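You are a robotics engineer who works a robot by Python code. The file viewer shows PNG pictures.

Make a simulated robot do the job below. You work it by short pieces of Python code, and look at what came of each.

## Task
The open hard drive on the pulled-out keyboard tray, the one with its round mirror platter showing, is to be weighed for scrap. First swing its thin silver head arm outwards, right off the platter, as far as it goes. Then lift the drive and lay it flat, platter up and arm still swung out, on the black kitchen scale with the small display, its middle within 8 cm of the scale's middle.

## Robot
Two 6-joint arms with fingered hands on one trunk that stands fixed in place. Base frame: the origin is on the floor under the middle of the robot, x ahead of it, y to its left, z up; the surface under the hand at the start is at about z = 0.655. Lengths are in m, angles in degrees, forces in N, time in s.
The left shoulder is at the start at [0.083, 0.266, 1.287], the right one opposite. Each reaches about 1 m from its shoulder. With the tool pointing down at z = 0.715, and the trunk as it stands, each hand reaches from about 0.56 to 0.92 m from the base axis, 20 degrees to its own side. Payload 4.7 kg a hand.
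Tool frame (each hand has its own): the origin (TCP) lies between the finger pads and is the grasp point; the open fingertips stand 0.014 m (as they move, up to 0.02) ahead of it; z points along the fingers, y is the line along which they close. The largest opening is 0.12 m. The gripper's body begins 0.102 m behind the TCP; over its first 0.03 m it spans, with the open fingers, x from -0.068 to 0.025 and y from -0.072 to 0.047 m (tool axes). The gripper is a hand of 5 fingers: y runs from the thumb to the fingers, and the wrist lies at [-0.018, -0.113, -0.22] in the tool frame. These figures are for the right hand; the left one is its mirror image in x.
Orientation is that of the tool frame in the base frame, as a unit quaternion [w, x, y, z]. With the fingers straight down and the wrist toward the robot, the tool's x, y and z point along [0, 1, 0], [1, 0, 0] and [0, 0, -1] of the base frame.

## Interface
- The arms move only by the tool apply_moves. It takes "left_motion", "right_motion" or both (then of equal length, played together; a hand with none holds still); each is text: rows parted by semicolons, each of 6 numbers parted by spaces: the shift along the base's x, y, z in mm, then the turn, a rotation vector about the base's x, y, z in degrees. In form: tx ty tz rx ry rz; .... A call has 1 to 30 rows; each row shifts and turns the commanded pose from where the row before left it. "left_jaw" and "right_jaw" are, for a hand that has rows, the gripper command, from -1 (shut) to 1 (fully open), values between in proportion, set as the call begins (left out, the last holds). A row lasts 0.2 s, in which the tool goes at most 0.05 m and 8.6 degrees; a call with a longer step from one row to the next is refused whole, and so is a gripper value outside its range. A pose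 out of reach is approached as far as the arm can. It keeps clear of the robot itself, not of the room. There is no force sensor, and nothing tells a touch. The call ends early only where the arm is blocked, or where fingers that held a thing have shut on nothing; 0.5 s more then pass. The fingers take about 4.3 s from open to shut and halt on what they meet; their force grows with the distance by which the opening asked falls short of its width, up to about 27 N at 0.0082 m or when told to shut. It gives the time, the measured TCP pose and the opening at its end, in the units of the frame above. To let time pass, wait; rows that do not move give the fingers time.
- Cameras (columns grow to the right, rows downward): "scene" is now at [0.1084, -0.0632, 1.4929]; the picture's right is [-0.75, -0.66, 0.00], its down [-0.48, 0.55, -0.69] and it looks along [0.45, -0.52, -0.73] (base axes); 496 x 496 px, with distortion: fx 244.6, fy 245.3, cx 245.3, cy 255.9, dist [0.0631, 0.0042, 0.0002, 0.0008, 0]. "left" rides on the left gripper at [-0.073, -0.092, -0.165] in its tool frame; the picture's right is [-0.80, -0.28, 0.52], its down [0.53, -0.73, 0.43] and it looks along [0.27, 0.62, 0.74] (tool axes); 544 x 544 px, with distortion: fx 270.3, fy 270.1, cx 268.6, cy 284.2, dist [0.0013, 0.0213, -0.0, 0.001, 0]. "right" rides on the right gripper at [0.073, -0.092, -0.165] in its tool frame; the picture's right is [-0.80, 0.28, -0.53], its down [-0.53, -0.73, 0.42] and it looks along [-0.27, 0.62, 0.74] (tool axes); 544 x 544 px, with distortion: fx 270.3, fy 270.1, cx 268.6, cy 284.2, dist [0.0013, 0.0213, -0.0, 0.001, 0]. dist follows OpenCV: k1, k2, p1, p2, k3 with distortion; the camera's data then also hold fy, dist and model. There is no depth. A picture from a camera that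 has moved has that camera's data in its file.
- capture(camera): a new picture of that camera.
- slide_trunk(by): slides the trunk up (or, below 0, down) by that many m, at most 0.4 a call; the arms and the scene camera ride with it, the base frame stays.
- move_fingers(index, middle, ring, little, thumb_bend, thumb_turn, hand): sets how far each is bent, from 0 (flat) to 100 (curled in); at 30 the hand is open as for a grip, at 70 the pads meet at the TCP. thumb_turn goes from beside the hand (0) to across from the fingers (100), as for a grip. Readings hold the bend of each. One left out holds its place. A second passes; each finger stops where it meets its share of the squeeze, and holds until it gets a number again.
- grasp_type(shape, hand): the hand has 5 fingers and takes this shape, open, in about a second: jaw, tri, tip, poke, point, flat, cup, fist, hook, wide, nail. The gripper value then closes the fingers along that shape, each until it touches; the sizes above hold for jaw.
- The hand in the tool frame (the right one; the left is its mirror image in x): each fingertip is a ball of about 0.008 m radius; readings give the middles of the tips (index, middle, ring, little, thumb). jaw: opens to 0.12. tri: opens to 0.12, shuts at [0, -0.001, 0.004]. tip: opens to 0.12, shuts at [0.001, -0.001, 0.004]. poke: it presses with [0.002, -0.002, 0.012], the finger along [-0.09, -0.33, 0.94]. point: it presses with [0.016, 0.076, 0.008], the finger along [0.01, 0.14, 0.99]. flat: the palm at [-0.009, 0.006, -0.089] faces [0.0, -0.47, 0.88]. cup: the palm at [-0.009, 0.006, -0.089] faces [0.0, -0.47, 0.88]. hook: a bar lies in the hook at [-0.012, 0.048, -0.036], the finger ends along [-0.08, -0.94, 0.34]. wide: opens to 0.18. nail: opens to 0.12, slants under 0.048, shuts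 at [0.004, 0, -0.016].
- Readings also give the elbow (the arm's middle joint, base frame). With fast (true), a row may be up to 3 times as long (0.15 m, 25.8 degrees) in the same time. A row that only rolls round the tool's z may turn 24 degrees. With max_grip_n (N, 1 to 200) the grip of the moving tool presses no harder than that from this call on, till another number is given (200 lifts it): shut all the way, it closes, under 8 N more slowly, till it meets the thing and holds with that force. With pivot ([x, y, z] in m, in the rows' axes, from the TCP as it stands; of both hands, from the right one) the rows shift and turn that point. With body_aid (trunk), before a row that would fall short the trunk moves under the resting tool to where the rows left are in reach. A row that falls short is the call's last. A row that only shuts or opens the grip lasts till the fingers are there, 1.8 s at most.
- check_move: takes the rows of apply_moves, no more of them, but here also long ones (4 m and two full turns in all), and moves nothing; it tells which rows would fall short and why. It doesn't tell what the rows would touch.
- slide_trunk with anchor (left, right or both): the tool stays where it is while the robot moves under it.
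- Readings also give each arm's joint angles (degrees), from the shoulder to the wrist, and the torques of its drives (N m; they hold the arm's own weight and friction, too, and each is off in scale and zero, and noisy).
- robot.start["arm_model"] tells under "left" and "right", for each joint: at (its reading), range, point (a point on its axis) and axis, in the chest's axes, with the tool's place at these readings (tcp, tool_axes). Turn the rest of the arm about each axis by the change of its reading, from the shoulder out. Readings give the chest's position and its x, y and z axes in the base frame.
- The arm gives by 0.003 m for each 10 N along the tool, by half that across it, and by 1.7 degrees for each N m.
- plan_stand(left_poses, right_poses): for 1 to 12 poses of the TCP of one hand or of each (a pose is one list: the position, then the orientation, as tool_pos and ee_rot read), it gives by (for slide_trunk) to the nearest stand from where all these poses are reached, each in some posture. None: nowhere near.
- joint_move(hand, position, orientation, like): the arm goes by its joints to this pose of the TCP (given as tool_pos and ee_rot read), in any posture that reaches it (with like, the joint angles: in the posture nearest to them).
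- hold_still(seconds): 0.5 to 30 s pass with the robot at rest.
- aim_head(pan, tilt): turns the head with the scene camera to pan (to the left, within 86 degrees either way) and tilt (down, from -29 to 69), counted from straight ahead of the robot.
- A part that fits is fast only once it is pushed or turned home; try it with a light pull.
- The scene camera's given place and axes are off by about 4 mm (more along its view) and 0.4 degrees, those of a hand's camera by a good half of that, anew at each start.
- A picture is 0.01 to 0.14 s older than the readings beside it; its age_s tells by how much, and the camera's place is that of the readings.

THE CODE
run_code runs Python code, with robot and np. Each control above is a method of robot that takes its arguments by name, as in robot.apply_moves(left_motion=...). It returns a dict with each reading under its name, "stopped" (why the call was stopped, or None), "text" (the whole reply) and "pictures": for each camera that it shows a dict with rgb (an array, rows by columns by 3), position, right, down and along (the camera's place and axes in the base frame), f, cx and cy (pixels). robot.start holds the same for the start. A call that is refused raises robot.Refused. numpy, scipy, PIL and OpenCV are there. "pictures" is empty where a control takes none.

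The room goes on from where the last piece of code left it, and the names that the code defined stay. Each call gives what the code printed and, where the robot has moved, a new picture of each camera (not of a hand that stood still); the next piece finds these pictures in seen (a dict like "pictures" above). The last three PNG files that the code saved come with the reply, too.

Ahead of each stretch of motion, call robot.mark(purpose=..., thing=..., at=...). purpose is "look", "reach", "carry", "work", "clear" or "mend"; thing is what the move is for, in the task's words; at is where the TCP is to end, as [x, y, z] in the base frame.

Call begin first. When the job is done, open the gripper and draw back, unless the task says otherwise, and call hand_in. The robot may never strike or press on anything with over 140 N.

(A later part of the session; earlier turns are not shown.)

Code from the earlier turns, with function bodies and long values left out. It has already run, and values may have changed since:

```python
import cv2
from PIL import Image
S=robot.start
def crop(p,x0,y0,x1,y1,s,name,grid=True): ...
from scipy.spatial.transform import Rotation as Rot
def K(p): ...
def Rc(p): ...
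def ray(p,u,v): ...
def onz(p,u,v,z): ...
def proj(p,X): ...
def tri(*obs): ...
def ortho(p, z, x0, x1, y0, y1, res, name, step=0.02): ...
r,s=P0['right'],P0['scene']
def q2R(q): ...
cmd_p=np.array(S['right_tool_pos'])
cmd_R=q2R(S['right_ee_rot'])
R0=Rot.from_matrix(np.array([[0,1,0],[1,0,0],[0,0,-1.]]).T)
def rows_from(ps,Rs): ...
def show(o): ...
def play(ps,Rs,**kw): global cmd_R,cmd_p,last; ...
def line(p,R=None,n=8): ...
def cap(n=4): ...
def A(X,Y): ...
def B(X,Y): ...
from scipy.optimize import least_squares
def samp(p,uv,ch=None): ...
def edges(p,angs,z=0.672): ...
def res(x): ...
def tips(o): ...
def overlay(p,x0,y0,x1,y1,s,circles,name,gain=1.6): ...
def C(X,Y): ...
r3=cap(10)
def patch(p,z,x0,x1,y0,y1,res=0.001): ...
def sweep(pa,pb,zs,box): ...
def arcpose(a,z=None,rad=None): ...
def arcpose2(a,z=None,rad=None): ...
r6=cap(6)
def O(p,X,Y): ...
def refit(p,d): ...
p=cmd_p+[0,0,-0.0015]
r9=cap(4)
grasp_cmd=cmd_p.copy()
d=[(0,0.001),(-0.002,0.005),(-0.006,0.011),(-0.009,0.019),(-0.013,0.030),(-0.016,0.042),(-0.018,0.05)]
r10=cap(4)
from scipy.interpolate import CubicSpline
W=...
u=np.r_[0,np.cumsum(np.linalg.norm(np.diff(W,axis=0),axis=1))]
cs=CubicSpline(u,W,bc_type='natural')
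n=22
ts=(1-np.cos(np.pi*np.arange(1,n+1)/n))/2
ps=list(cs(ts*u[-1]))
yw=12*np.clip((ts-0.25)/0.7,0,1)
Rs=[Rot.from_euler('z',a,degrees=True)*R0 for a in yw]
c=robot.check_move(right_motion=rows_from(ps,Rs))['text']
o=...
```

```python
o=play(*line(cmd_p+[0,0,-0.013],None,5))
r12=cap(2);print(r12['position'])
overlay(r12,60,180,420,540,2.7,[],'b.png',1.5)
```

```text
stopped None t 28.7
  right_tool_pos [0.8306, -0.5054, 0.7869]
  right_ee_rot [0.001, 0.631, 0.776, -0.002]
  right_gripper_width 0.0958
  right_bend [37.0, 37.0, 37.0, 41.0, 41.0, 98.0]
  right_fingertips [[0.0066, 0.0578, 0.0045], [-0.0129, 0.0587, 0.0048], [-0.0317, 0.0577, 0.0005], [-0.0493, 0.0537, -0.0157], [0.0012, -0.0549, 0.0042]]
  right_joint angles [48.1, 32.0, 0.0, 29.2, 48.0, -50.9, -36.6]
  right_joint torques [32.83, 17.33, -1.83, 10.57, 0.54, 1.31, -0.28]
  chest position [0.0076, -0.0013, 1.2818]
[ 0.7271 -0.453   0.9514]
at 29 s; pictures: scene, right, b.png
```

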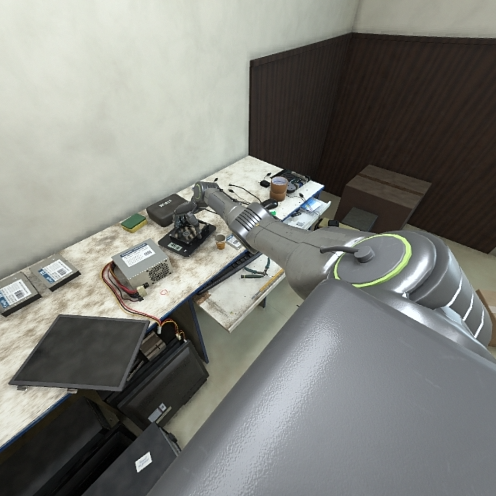

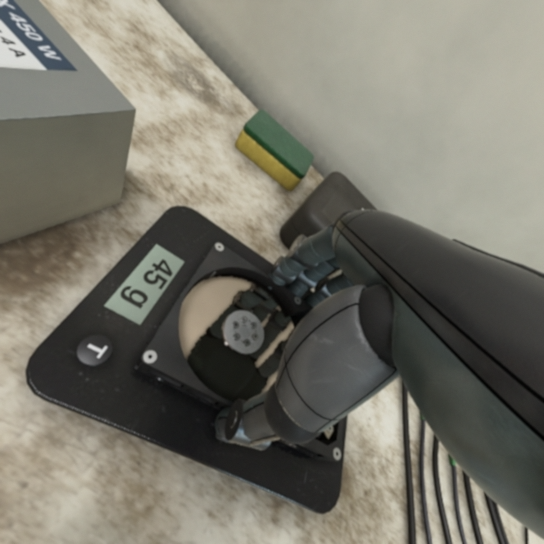

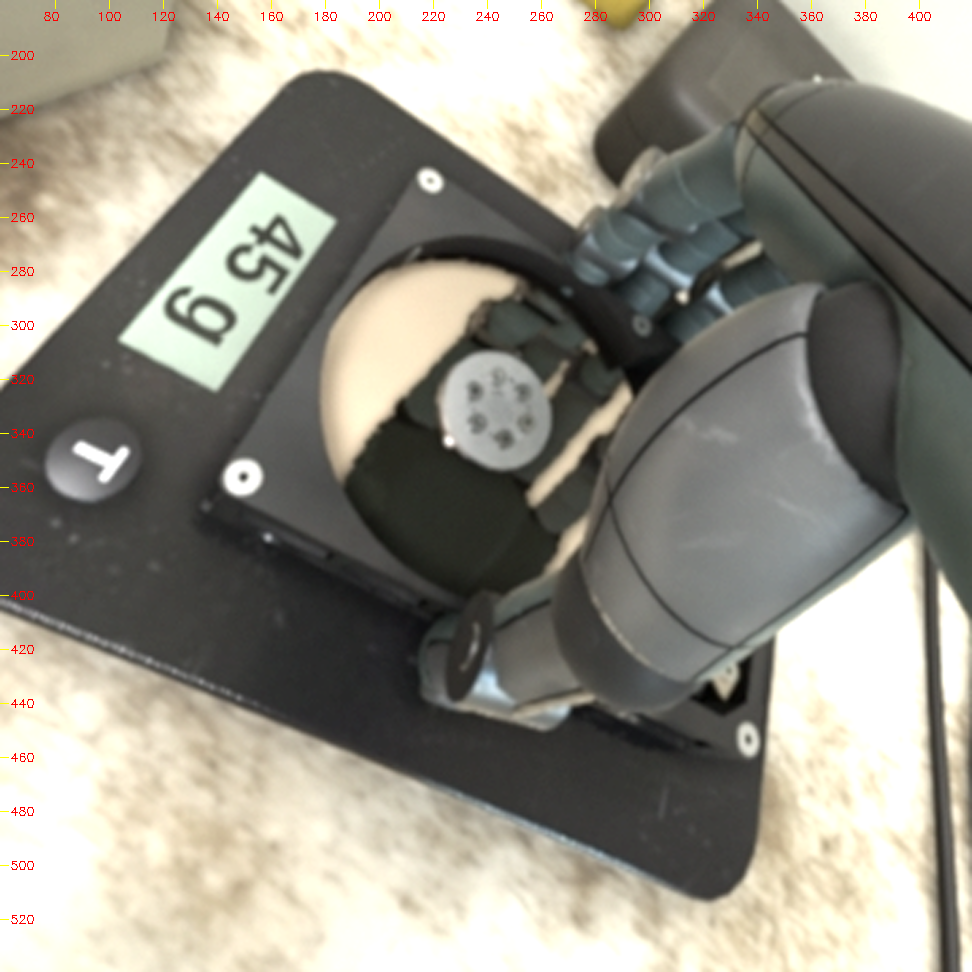

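```python
o=play([cmd_p+[0,0,-0.0015]],[cmd_R])
end=cmd_p+np.array([-0.035,0.0,0.115])
robot.mark(purpose="clear",thing="open hard drive on the kitchen scale",at=[float(v) for v in end])
p0=cmd_p.copy()
d=[(0,0)]*5+[(0,0.005),(0,0.018),(-0.002,0.038),(-0.009,0.062),(-0.019,0.086),(-0.029,0.105),(-0.035,0.115)]
o=play([p0+[a,0,b] for a,b in d],[cmd_R]*len(d),right_jaw=1)
r13=cap(6);print(r13['position'])
overlay(r13,80,230,320,470,4,[],'b.png',1.5)
ortho(r13,0.788,0.74,0.93,-0.62,-0.38,0.00024,'c.png',0.02)
```

```text
stopped None t 29.5
  right_tool_pos [0.8324, -0.5058, 0.787]
  right_ee_rot [0.0, 0.631, 0.775, -0.002]
  right_gripper_width 0.0951
  right_bend [37.0, 37.0, 38.0, 41.0, 41.0, 98.0]
  right_fingertips [[0.0066, 0.0578, 0.0045], [-0.0129, 0.0587, 0.0048], [-0.0335, 0.0577, 0.0004], [-0.0493, 0.0537, -0.0157], [0.0012, -0.0549, 0.0042]]
  right_joint angles [48.7, 32.0, 0.0, 27.9, 48.3, -50.4, -37.3]
  right_joint torques [32.05, 18.01, -1.64, 10.15, 0.54, 1.36, -0.25]
  chest position [0.0075, -0.0012, 1.2818]
stopped None t 34.1
  right_tool_pos [0.797, -0.506, 0.9003]
  right_ee_rot [0.001, 0.631, 0.776, -0.002]
  right_gripper_width 0.1187
  right_bend [30.0, 30.0, 30.0, 30.0, 31.0, 97.0]
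  right_fingertips [[0.0071, 0.068, 0.0038], [-0.0133, 0.0682, 0.0049], [-0.0327, 0.0694, 0.0002], [-0.0513, 0.0665, -0.0222], [0.0003, -0.0687, 0.0024]]
  right_joint angles [40.3, 38.3, 0.0, 61.5, 45.0, -70.1, -18.1]
  right_joint torques [27.64, 18.74, -1.35, 8.01, 0.16, 1.19, -0.38]
  chest position [0.0057, -0.0008, 1.283]
[ 0.6941 -0.4534  1.0646]
at 34 s; pictures: scene, right, b.png, c.png
```

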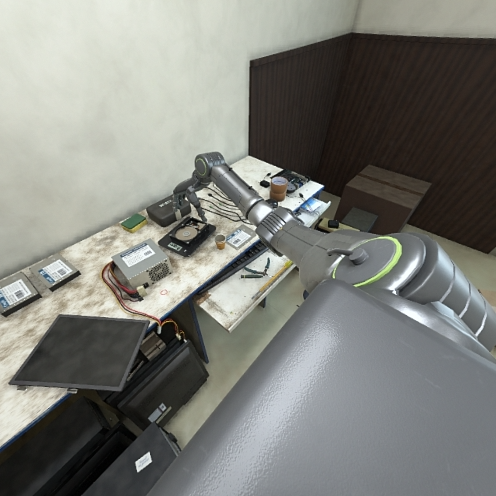

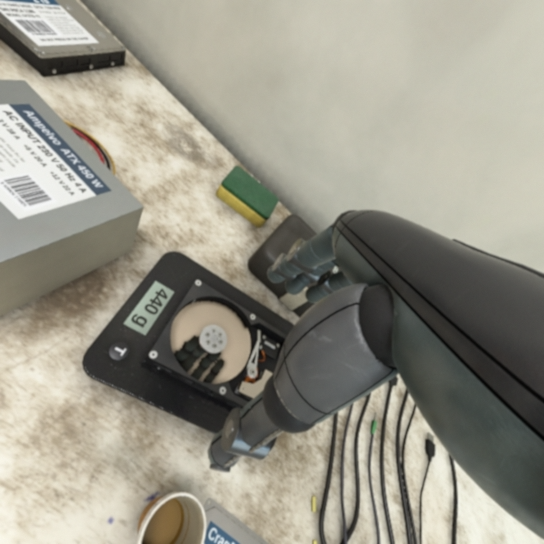

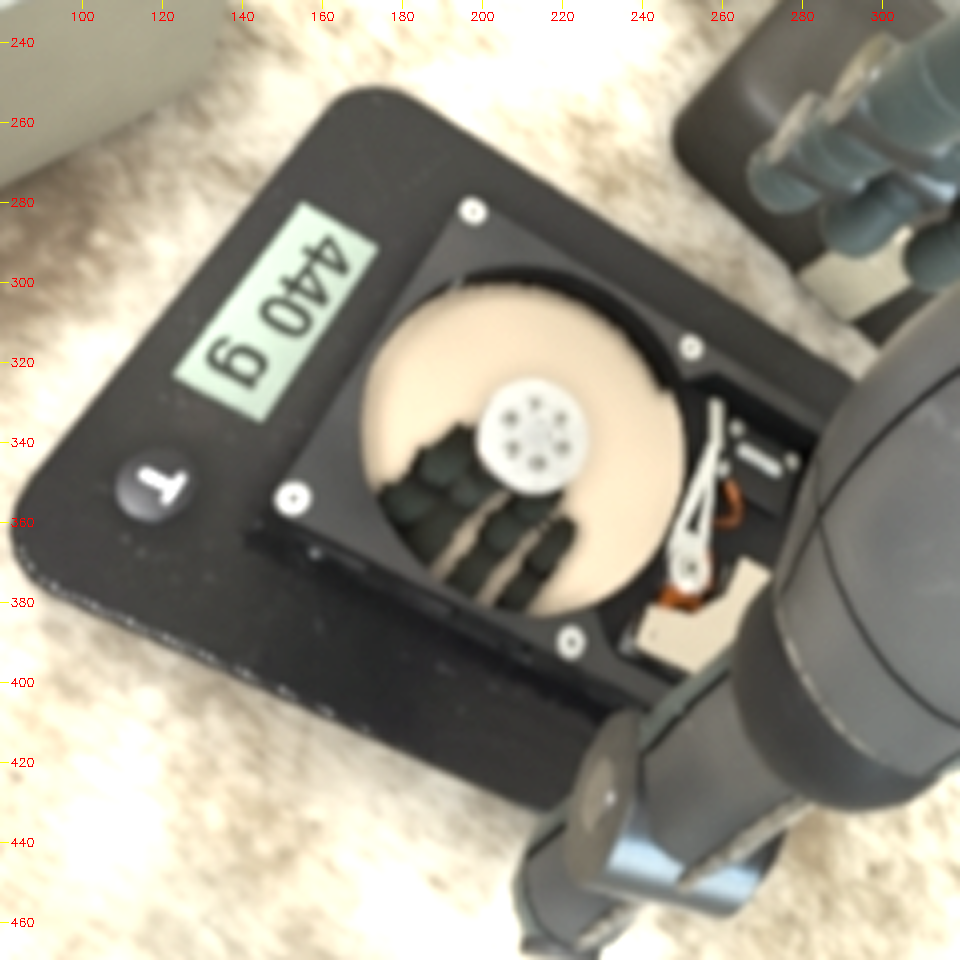

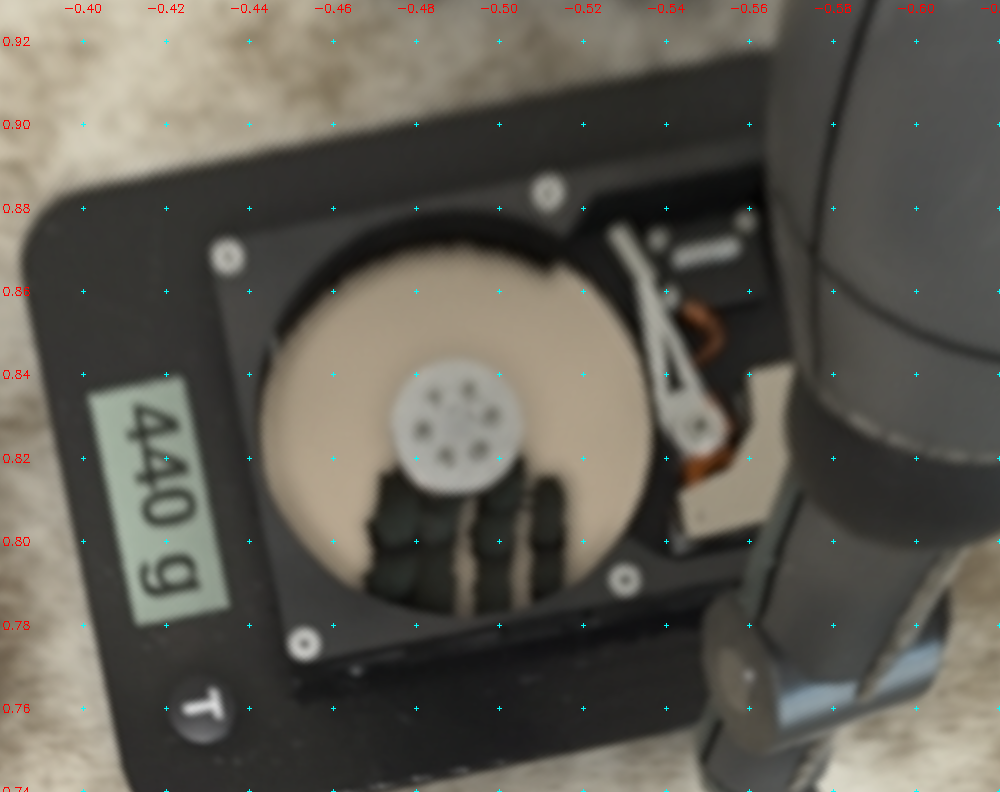

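```python
def O2(X,Y,z): return onz(r13,*proj(r13,np.array([0.93-Y*0.00024,-0.38-X*0.00024,0.788]))[0],z)
s1,s2,s4,s5=[O2(*a,0.795) for a in [(304,643),(625,579),(227,256),(548,192)]]
ex=(s4-s1+s5-s2)[:2];ex/=np.linalg.norm(ex);ey=np.array([-ex[1],ex[0]])
cen=(s1+s4)[:2]/2-0.0686*ey;pv=O2(699,426,0.7905)[:2];tp=O2(616,226,0.788)[:2]
print('centre',cen,'off',np.linalg.norm(cen-[0.832,-0.5]),'arm angle',np.degrees(np.arctan2((tp-pv)@ey,(tp-pv)@ex)))
M=S['arm_model']['right']
def fk(q):
    R=np.eye(3);t=np.zeros(3);ax=[];pt=[]
    for i in range(7):
        a=R@np.array(M['axis'][i]);p=R@np.array(M['point'][i])+t;ax.append(a);pt.append(p)
        Q=Rot.from_rotvec(a*np.radians(q[i]-M['at'][i])).as_matrix();R=Q@R;t=Q@(t-p)+p
    return ax,pt,R@np.array(M['tcp'])+t,R@np.array(M['tool_axes']).T
free=[([-31.6,103.9,0,124.8,45.2,-29.2,60.7],[-0.84,0.55,-0.36]),([-6.6,38.8,0,112.1,31.6,-64.6,13],[-0.67,1.04,-0.25]),([-5.3,31.9,0,101.6,28.8,-57.9,5.3],[-0.46,1.145,-0.36]),([-4.9,32.5,0,106.8,27.2,-62.7,8.8],[-0.45,1.14,-0.28]),([-4.2,28.7,0,98.4,26.6,-56.3,3.2],[-0.46,1.21,-0.35]),([40.3,38.3,0,61.5,45,-70.1,-18.1],[0.16,1.19,-0.38])]
def grav(x,q):
    ax,pt,t,R=fk(q);c=t+R@x[1:4];return np.array([ax[i]@np.cross(c-pt[i],[0,0,9.81*x[0]]) for i in(4,5,6)])+x[4:]
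f=least_squares(lambda x:np.concatenate([grav(x,q)-t for q,t in free]+[(x[1:4]-[-0.015,-0.03,-0.13])*3,[(x[0]-1.8)*0.1]]),[1.8,-0.015,-0.03,-0.13,0,0,0]);print(f.x,f.fun.std())
for q,t in [([-2.7,26.9,0,99.5,11.5,-61.9,26.1],[-0.85,0.9,-0.23]),([-1.8,25.7,0,99.1,6.2,-64.2,33.4],[-0.84,0.61,-0.39]),([-1,24.5,0,99,1.5,-67.7,40.7],[-1.46,0.28,-0.48])]:
    ax,pt,tc,R=fk(q);J=np.array([np.cross(ax[i],tc-pt[i]) for i in(4,5,6)]);print('extra torque',t-grav(f.x,q));
print(J)
s2_=seen['scene']
Image.fromarray(np.vstack([cv2.resize(np.ascontiguousarray(p['rgb'][170:340,90:340]),None,fx=3.4,fy=3.4,interpolation=cv2.INTER_CUBIC) for p in (s,s2_)])).save('a.png')
```

```text
centre [ 0.8323 -0.5112] off 0.011235141870512673 arm angle 9.926073514353016
[ 1.6422 -0.0203 -0.0325 -0.1311 -0.2812 -0.1288 -0.3065] 0.05374925806599124
extra torque [-0.0214 -0.1368  0.1005]
extra torque [ 0.1289 -0.3499 -0.0589]
extra torque [-0.3614 -0.5769 -0.1482]
[[-0.0069  0.2307 -0.0544]
 [ 0.2207  0.0427  0.0976]
 [ 0.0351  0.0269  0.0111]]
at 34 s; pictures: a.png
```

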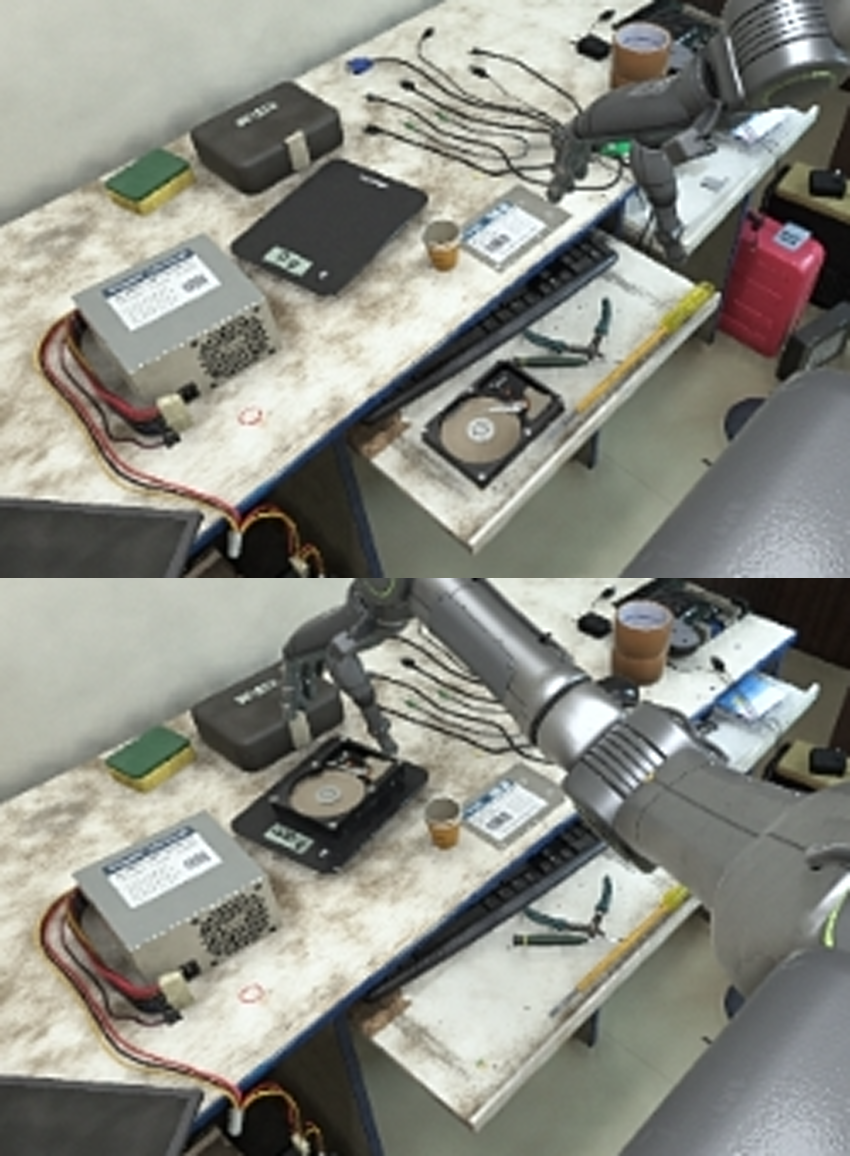

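Request:
hand_in()

```text
Handed in.
```

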